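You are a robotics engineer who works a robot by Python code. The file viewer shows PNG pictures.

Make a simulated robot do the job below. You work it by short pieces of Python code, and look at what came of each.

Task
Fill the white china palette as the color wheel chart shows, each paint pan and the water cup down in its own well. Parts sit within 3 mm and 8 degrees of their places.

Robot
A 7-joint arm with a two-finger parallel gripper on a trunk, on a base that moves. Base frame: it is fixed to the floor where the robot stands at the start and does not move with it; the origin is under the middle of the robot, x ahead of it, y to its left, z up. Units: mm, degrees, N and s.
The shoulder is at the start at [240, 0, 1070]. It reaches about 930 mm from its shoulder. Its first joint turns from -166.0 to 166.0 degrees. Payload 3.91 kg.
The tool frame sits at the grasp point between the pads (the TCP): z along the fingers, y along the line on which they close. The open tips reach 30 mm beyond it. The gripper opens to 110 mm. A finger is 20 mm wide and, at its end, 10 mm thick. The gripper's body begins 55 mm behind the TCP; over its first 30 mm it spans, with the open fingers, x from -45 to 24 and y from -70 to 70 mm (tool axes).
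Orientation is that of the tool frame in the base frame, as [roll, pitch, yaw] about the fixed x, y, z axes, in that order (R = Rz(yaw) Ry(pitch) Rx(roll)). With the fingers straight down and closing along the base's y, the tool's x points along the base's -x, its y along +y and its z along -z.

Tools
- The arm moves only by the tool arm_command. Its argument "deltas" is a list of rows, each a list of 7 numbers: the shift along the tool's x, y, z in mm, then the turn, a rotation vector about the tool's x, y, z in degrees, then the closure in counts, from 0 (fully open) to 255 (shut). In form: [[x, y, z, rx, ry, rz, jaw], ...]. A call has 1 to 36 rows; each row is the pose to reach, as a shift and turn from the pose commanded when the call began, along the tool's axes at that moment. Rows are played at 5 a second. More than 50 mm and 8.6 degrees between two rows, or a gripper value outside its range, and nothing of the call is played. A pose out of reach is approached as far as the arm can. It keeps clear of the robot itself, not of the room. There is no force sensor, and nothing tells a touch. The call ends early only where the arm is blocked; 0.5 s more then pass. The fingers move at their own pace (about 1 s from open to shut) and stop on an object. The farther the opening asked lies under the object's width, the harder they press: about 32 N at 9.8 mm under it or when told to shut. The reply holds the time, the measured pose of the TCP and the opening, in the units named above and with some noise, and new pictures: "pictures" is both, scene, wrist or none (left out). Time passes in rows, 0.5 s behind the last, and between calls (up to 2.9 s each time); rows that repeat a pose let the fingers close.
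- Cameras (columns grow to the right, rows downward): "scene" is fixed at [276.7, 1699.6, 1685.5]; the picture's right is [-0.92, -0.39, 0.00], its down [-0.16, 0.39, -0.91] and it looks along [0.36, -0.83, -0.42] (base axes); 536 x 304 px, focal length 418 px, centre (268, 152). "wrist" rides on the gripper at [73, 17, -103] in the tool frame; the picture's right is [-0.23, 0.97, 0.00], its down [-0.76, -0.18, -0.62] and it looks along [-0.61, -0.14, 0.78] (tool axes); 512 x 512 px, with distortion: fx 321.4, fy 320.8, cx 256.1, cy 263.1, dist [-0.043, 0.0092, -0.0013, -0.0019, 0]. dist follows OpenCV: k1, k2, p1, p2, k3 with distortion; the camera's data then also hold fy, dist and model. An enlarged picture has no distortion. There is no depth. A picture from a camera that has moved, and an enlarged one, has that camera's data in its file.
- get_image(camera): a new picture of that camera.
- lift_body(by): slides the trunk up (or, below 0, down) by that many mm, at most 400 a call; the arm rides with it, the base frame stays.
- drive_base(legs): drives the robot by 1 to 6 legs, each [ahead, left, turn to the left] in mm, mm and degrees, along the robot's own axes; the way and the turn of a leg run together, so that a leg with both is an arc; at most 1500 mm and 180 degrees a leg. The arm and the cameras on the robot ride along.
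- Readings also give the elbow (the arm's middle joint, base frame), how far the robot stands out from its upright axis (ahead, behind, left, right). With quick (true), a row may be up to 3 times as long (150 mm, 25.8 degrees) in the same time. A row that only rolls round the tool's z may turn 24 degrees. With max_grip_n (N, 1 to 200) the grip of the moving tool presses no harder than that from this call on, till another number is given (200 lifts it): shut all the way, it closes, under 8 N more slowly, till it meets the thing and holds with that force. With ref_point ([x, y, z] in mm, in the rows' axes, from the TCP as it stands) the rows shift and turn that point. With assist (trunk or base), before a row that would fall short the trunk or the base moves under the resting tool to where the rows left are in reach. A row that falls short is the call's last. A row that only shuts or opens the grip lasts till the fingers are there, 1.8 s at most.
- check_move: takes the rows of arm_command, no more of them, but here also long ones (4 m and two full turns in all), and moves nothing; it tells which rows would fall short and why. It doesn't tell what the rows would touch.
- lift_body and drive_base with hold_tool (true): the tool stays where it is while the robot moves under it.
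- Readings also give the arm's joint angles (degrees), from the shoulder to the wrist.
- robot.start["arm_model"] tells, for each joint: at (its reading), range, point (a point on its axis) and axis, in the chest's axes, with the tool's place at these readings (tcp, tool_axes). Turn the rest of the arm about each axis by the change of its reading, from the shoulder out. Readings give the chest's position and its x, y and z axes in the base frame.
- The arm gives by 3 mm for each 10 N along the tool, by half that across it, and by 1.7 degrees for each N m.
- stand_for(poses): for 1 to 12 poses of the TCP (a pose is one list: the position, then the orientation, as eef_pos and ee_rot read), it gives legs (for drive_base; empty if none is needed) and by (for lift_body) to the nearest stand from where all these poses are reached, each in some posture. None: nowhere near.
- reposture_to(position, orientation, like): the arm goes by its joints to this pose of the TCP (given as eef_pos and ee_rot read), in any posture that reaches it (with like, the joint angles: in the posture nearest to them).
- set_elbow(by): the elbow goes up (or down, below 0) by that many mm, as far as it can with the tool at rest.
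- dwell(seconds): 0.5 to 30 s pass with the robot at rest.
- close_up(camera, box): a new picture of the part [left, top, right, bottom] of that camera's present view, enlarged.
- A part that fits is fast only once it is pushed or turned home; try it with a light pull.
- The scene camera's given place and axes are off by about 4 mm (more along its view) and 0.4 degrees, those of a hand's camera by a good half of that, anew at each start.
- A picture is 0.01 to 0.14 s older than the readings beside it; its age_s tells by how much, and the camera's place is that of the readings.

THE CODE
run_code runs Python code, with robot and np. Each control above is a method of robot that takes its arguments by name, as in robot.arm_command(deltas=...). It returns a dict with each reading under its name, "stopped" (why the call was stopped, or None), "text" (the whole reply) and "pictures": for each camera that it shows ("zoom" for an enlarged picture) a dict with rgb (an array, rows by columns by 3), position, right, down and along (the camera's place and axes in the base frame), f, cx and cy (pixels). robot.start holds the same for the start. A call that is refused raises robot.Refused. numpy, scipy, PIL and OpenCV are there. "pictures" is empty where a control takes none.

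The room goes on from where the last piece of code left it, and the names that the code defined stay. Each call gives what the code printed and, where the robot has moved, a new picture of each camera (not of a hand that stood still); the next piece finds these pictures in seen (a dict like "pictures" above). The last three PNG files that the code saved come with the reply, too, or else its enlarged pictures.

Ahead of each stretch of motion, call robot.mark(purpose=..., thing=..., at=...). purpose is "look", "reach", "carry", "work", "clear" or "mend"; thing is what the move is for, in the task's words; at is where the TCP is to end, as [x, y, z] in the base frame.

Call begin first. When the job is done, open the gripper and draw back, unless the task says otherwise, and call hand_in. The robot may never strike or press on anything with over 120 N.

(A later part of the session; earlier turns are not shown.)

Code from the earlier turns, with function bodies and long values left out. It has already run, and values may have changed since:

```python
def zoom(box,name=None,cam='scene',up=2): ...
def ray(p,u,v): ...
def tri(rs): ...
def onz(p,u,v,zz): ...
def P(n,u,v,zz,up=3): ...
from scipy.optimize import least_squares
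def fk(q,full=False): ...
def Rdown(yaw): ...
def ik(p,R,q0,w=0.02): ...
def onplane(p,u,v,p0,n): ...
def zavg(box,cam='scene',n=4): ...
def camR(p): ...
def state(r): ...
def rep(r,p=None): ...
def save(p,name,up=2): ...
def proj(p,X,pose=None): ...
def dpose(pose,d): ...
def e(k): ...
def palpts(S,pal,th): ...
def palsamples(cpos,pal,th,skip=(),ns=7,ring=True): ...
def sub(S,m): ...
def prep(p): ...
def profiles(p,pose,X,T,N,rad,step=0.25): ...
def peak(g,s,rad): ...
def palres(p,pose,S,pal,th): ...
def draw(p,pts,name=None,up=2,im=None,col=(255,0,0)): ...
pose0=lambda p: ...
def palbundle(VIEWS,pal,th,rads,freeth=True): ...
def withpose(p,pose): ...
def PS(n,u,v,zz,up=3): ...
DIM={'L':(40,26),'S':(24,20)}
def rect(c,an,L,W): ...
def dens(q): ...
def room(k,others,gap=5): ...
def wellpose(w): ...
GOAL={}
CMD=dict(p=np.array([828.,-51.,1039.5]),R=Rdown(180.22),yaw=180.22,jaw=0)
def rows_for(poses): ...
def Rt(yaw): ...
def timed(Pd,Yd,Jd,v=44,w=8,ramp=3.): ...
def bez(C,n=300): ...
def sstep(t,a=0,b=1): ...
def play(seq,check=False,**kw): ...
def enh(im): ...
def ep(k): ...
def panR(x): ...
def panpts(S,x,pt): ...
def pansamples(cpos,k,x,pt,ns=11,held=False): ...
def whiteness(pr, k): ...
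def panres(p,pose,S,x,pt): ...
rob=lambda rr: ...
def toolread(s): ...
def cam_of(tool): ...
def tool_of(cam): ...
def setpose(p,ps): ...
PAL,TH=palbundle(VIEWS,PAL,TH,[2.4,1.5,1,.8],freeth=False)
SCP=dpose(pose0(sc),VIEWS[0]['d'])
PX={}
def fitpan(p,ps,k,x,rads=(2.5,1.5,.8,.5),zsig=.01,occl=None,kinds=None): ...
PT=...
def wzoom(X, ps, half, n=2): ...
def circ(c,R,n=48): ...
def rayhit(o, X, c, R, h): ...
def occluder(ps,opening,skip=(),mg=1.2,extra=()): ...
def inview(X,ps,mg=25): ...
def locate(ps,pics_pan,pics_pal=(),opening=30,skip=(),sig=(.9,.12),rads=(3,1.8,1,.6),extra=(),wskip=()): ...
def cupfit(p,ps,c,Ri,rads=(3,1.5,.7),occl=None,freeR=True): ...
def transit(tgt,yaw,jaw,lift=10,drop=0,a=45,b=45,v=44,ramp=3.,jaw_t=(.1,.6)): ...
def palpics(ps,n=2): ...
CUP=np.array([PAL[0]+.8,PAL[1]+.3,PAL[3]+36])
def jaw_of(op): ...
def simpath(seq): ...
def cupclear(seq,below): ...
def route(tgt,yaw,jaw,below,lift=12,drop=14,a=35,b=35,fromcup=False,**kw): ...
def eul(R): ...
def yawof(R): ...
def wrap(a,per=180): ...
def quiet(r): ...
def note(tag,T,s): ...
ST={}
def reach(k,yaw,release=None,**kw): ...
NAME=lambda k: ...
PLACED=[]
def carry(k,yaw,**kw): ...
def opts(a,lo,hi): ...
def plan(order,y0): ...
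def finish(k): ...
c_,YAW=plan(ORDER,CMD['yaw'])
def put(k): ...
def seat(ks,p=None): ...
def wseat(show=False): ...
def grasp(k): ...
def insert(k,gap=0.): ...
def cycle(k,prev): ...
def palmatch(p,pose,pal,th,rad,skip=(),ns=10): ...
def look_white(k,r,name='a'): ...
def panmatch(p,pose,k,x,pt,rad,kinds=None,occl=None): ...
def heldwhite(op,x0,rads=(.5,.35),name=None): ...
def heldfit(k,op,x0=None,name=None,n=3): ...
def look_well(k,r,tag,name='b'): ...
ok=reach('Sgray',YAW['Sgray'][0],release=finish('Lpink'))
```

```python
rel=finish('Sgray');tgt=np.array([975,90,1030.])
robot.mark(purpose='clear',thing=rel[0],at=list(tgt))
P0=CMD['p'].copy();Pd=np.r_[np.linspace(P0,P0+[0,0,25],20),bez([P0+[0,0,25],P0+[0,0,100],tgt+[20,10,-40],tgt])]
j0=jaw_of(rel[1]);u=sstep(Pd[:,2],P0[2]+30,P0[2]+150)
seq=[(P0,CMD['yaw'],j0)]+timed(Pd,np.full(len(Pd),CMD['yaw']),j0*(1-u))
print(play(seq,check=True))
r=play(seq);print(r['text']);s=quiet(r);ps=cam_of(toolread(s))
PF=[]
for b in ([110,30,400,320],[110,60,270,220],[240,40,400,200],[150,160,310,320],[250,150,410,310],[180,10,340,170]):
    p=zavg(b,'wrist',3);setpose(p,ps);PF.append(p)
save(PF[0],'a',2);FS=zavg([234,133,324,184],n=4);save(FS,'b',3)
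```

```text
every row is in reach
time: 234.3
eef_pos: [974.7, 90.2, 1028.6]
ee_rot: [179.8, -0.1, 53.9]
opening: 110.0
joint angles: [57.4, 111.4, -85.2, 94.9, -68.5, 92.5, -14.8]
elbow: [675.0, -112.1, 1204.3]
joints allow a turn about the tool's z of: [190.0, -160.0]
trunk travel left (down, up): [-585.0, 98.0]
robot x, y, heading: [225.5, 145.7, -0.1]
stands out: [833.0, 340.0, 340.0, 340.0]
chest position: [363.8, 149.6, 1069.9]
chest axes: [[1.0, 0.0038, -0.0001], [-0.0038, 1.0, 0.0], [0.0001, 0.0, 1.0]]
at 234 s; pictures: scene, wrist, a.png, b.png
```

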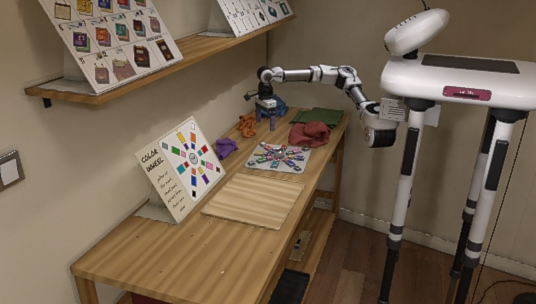

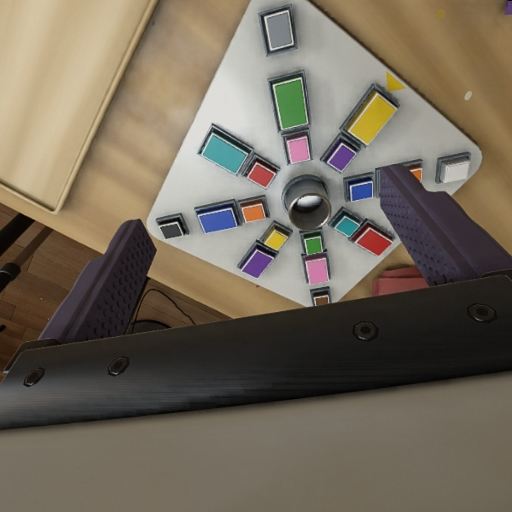

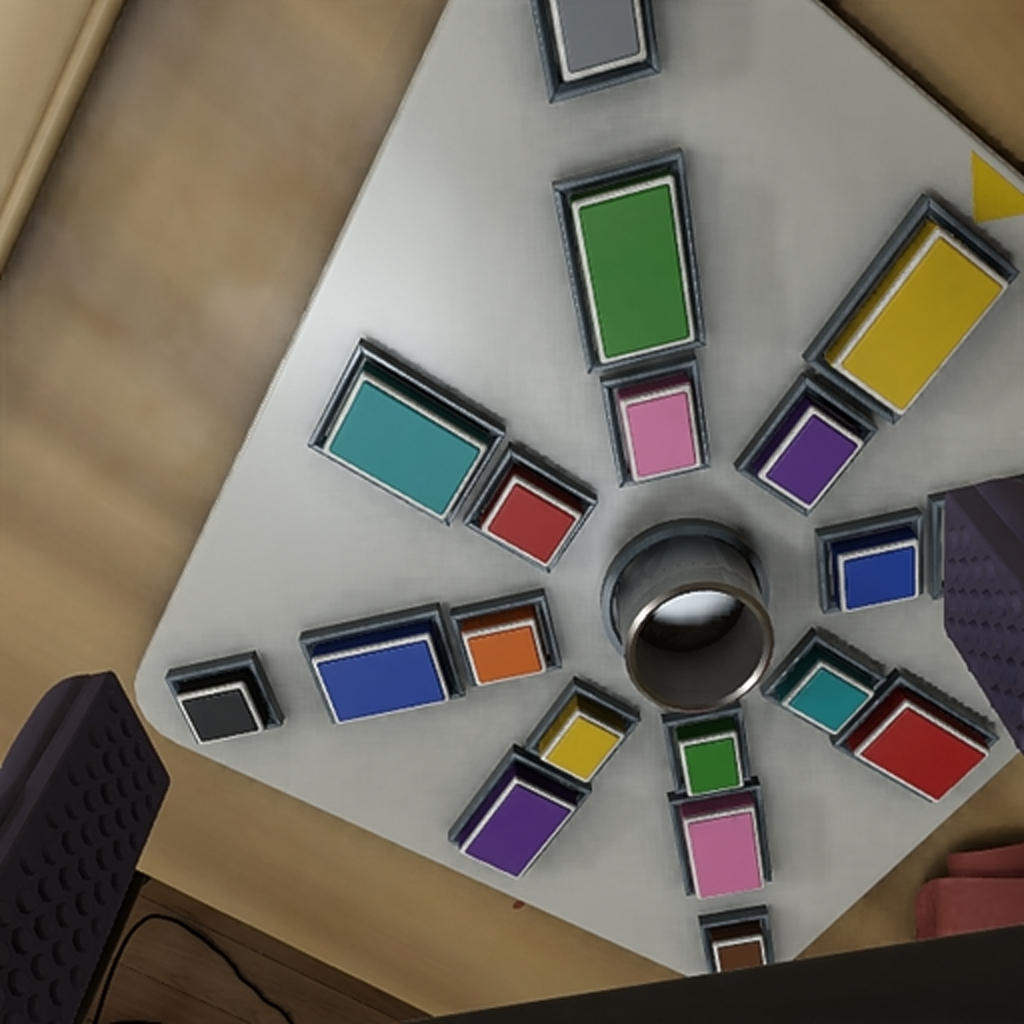

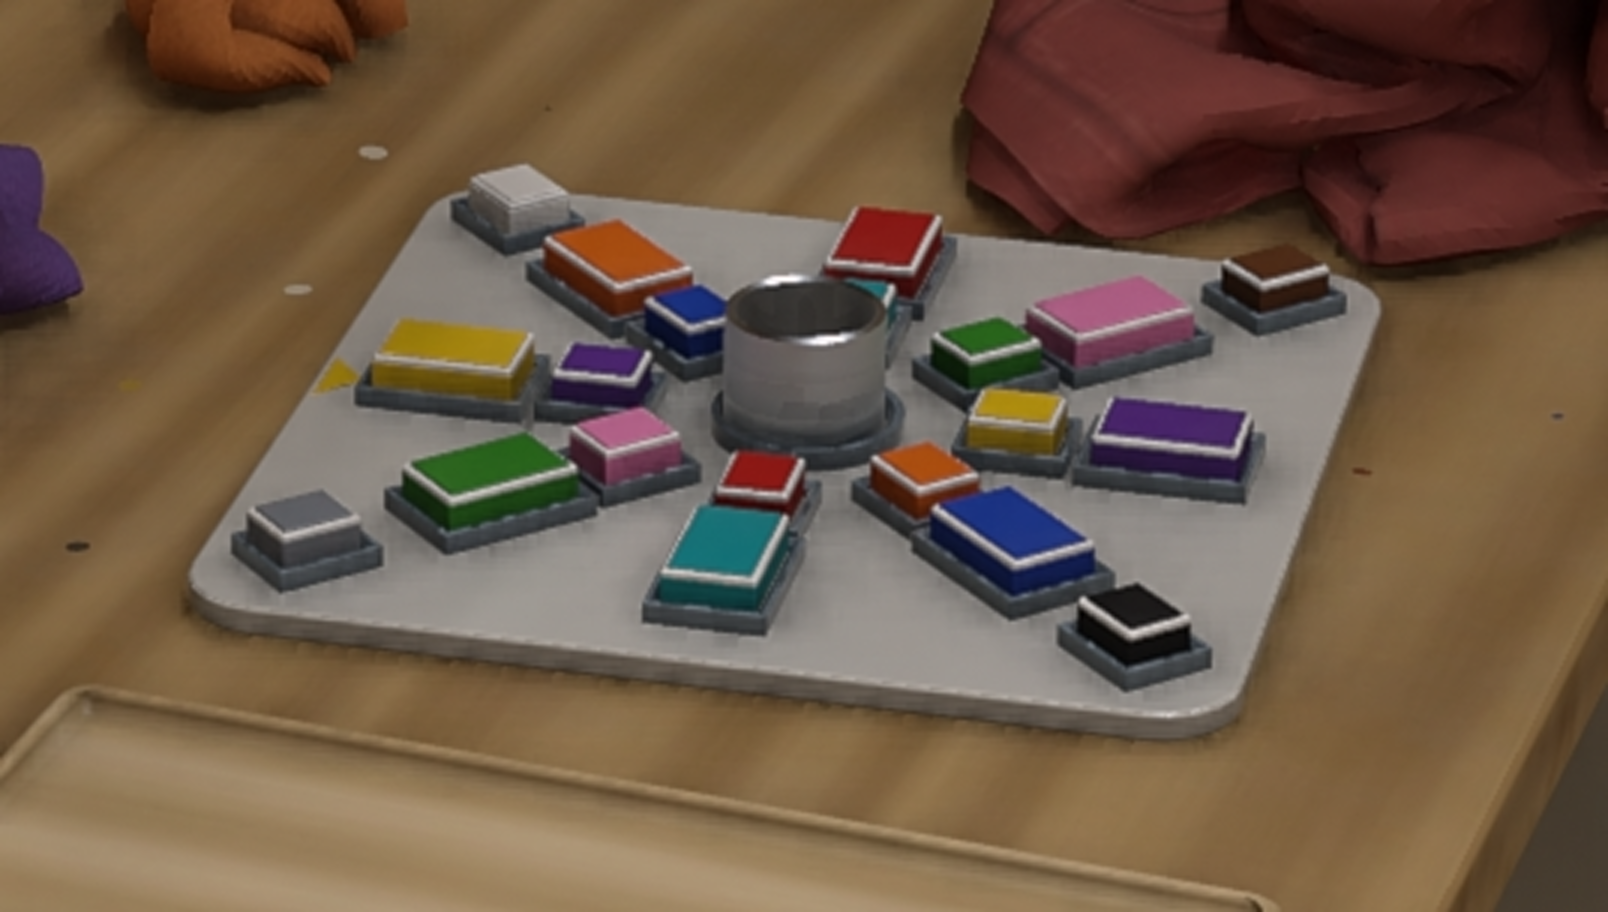

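```python
cF,d,n_,m=locate(ps,{},PF[1:],opening=110,rads=(2.5,1.5,1,.6));print(d,n_,m)
for k in PLACED:
    x0=PX[k].copy();x=x0.copy();pw=wzoom(x0[:3],cF,30,2);ocw=occluder(cF,110,[k],mg=.3)
    def ocs(X):
        mm=np.zeros(len(X),bool)
        for o,y in PX.items():
            if o!=k: mm|=rayhit(SCP[1],X,y[:3]-[0,0,6.8],panR(y),np.array([*DIM[o[0]],15])/2+.5)
        return mm|rayhit(SCP[1],X,CUP-[0,0,18],np.eye(3),np.array([21,21,19.]))
    for rad in (1.2,.8):
        sc_=pw['f']/np.linalg.norm(cF[1]-x[:3])
        A=panmatch(pw,cF,k,x,PT,rad*sc_,kinds=['cake','b1'],occl=ocw);B=panmatch(FS,SCP,k,x,PT,rad*1.8,kinds=['cake','b1'],occl=ocs)
        x=least_squares(lambda y:np.r_[rob(panres(pw,cF,A,y,PT)/sc_/.15) if len(A['n']) else [],.6*rob(panres(FS,SCP,B,y,PT)/.4) if len(B['n']) else [],(y-x0)/[2,2,3,4]],x).x
    print('%-8s %-4s'%(k,GOAL[k]),np.round(x-x0,1),len(A['n']),len(B['n']))
p=wzoom(CUP-[0,0,15],cF,40);draw(p,proj(p,circ(np.array([PAL[0],PAL[1],PAL[3]+34.9]),22)),'a',up=1.5)
a=robot.start['pictures']['scene']['rgb'];b=robot.get_image(camera='scene')['pictures']['scene']['rgb'];save(np.vstack([a[80:240,120:360],b[80:240,120:360]]),'b',3.5)
```

```text
[ 0.2  -1.68 -0.04  0.1   0.14  0.03] 550 0.04479448467917367
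Syellow  sS   [-0.   0.7  0.3 -0.2] 58 61
Sred     sW   [ 0.4 -0.1  0.3  0.5] 65 65
Spink    sNW  [ 0.4 -0.1  0.6 -0.1] 52 48
Steal    sE   [-0.   0.6  0.1  0.1] 66 3
Sorange  sSW  [-0.1  0.8  0.4 -0.1] 55 63
Sblue    sNE  [ 0.2 -0.3  0.5  0.1] 66 44
Sgreen   sSE  [ 0.1 -0.3  0.3 -0.1] 55 64
Spurple  sN   [-0.3  0.3  0.3 -0.1] 66 65
Lyellow  lN   [-0.  -0.2  0.3 -0.1] 55 66
Lgreen   lNW  [0.2 0.1 0.3 0.2] 55 65
Lteal    lW   [ 0.  -0.2  0.1  0.1] 55 66
Lorange  lNE  [ 0.  -0.6  0.3 -0.1] 8 63
Swhite   cNE  [-0.4 -1.4 -1.7 -0.3] 40 0
Sblack   cSW  [ 0.5 -0.2  0.3 -0.1] 66 65
Lblue    lSW  [ 0.3 -0.1  0.3 -0.1] 66 66
Lpurple  lS   [-0.4  0.5  0.2  0. ] 65 66
Lred     lE   [ 0.3  0.8  0.4 -0.4] 65 66
Sbrown   cSE  [-0.3 -0.1  0.3  0.1] 0 64
Lpink    lSE  [ 0.5  0.6  0.3 -0.1] 55 66
Sgray    cNW  [ 0.6  0.1  0.3 -0. ] 44 66
at 234 s; pictures: a.png, b.png
```

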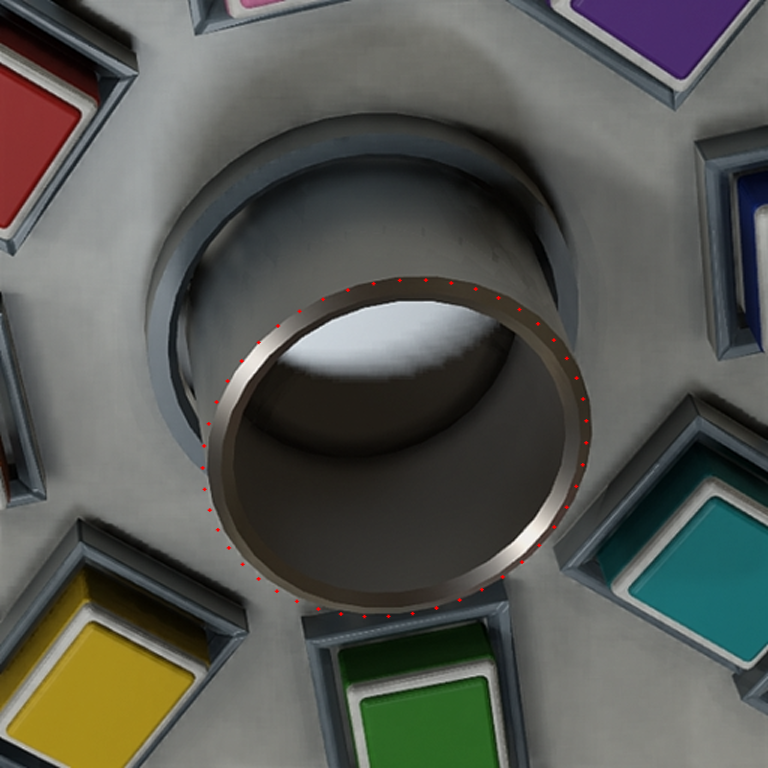

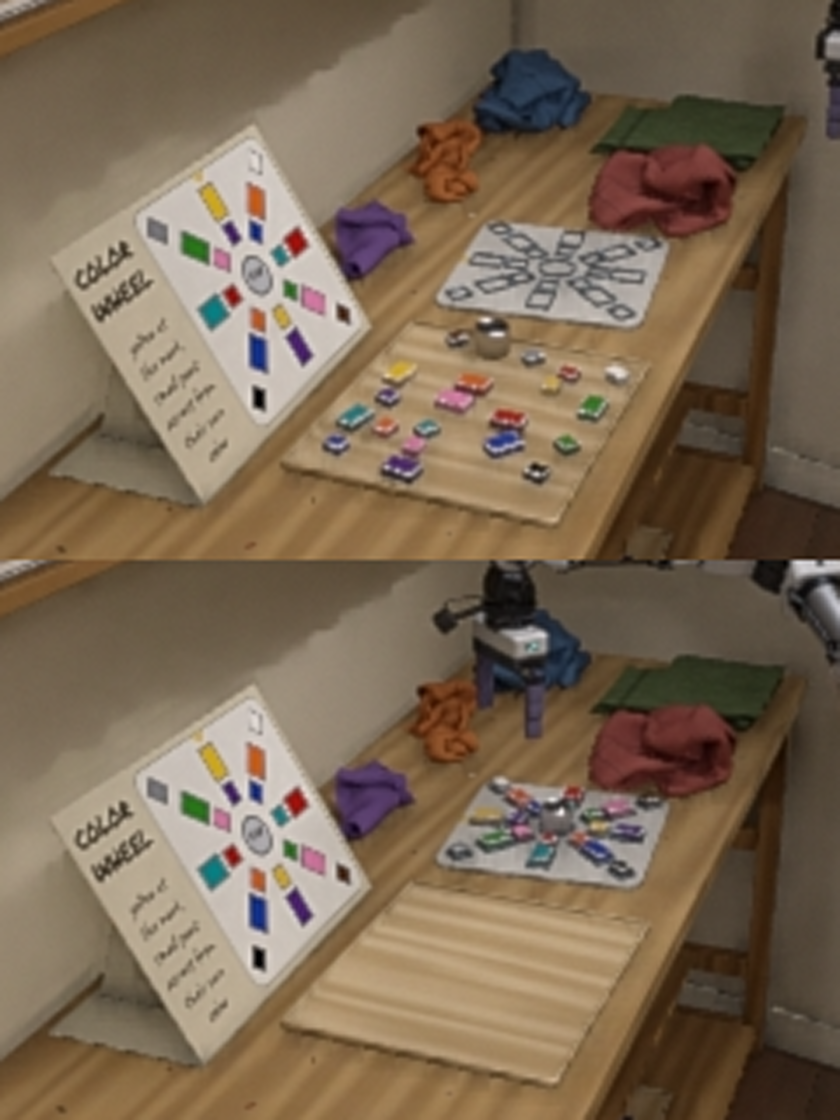

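Request:
hand_in()

```text
Handed in.
```

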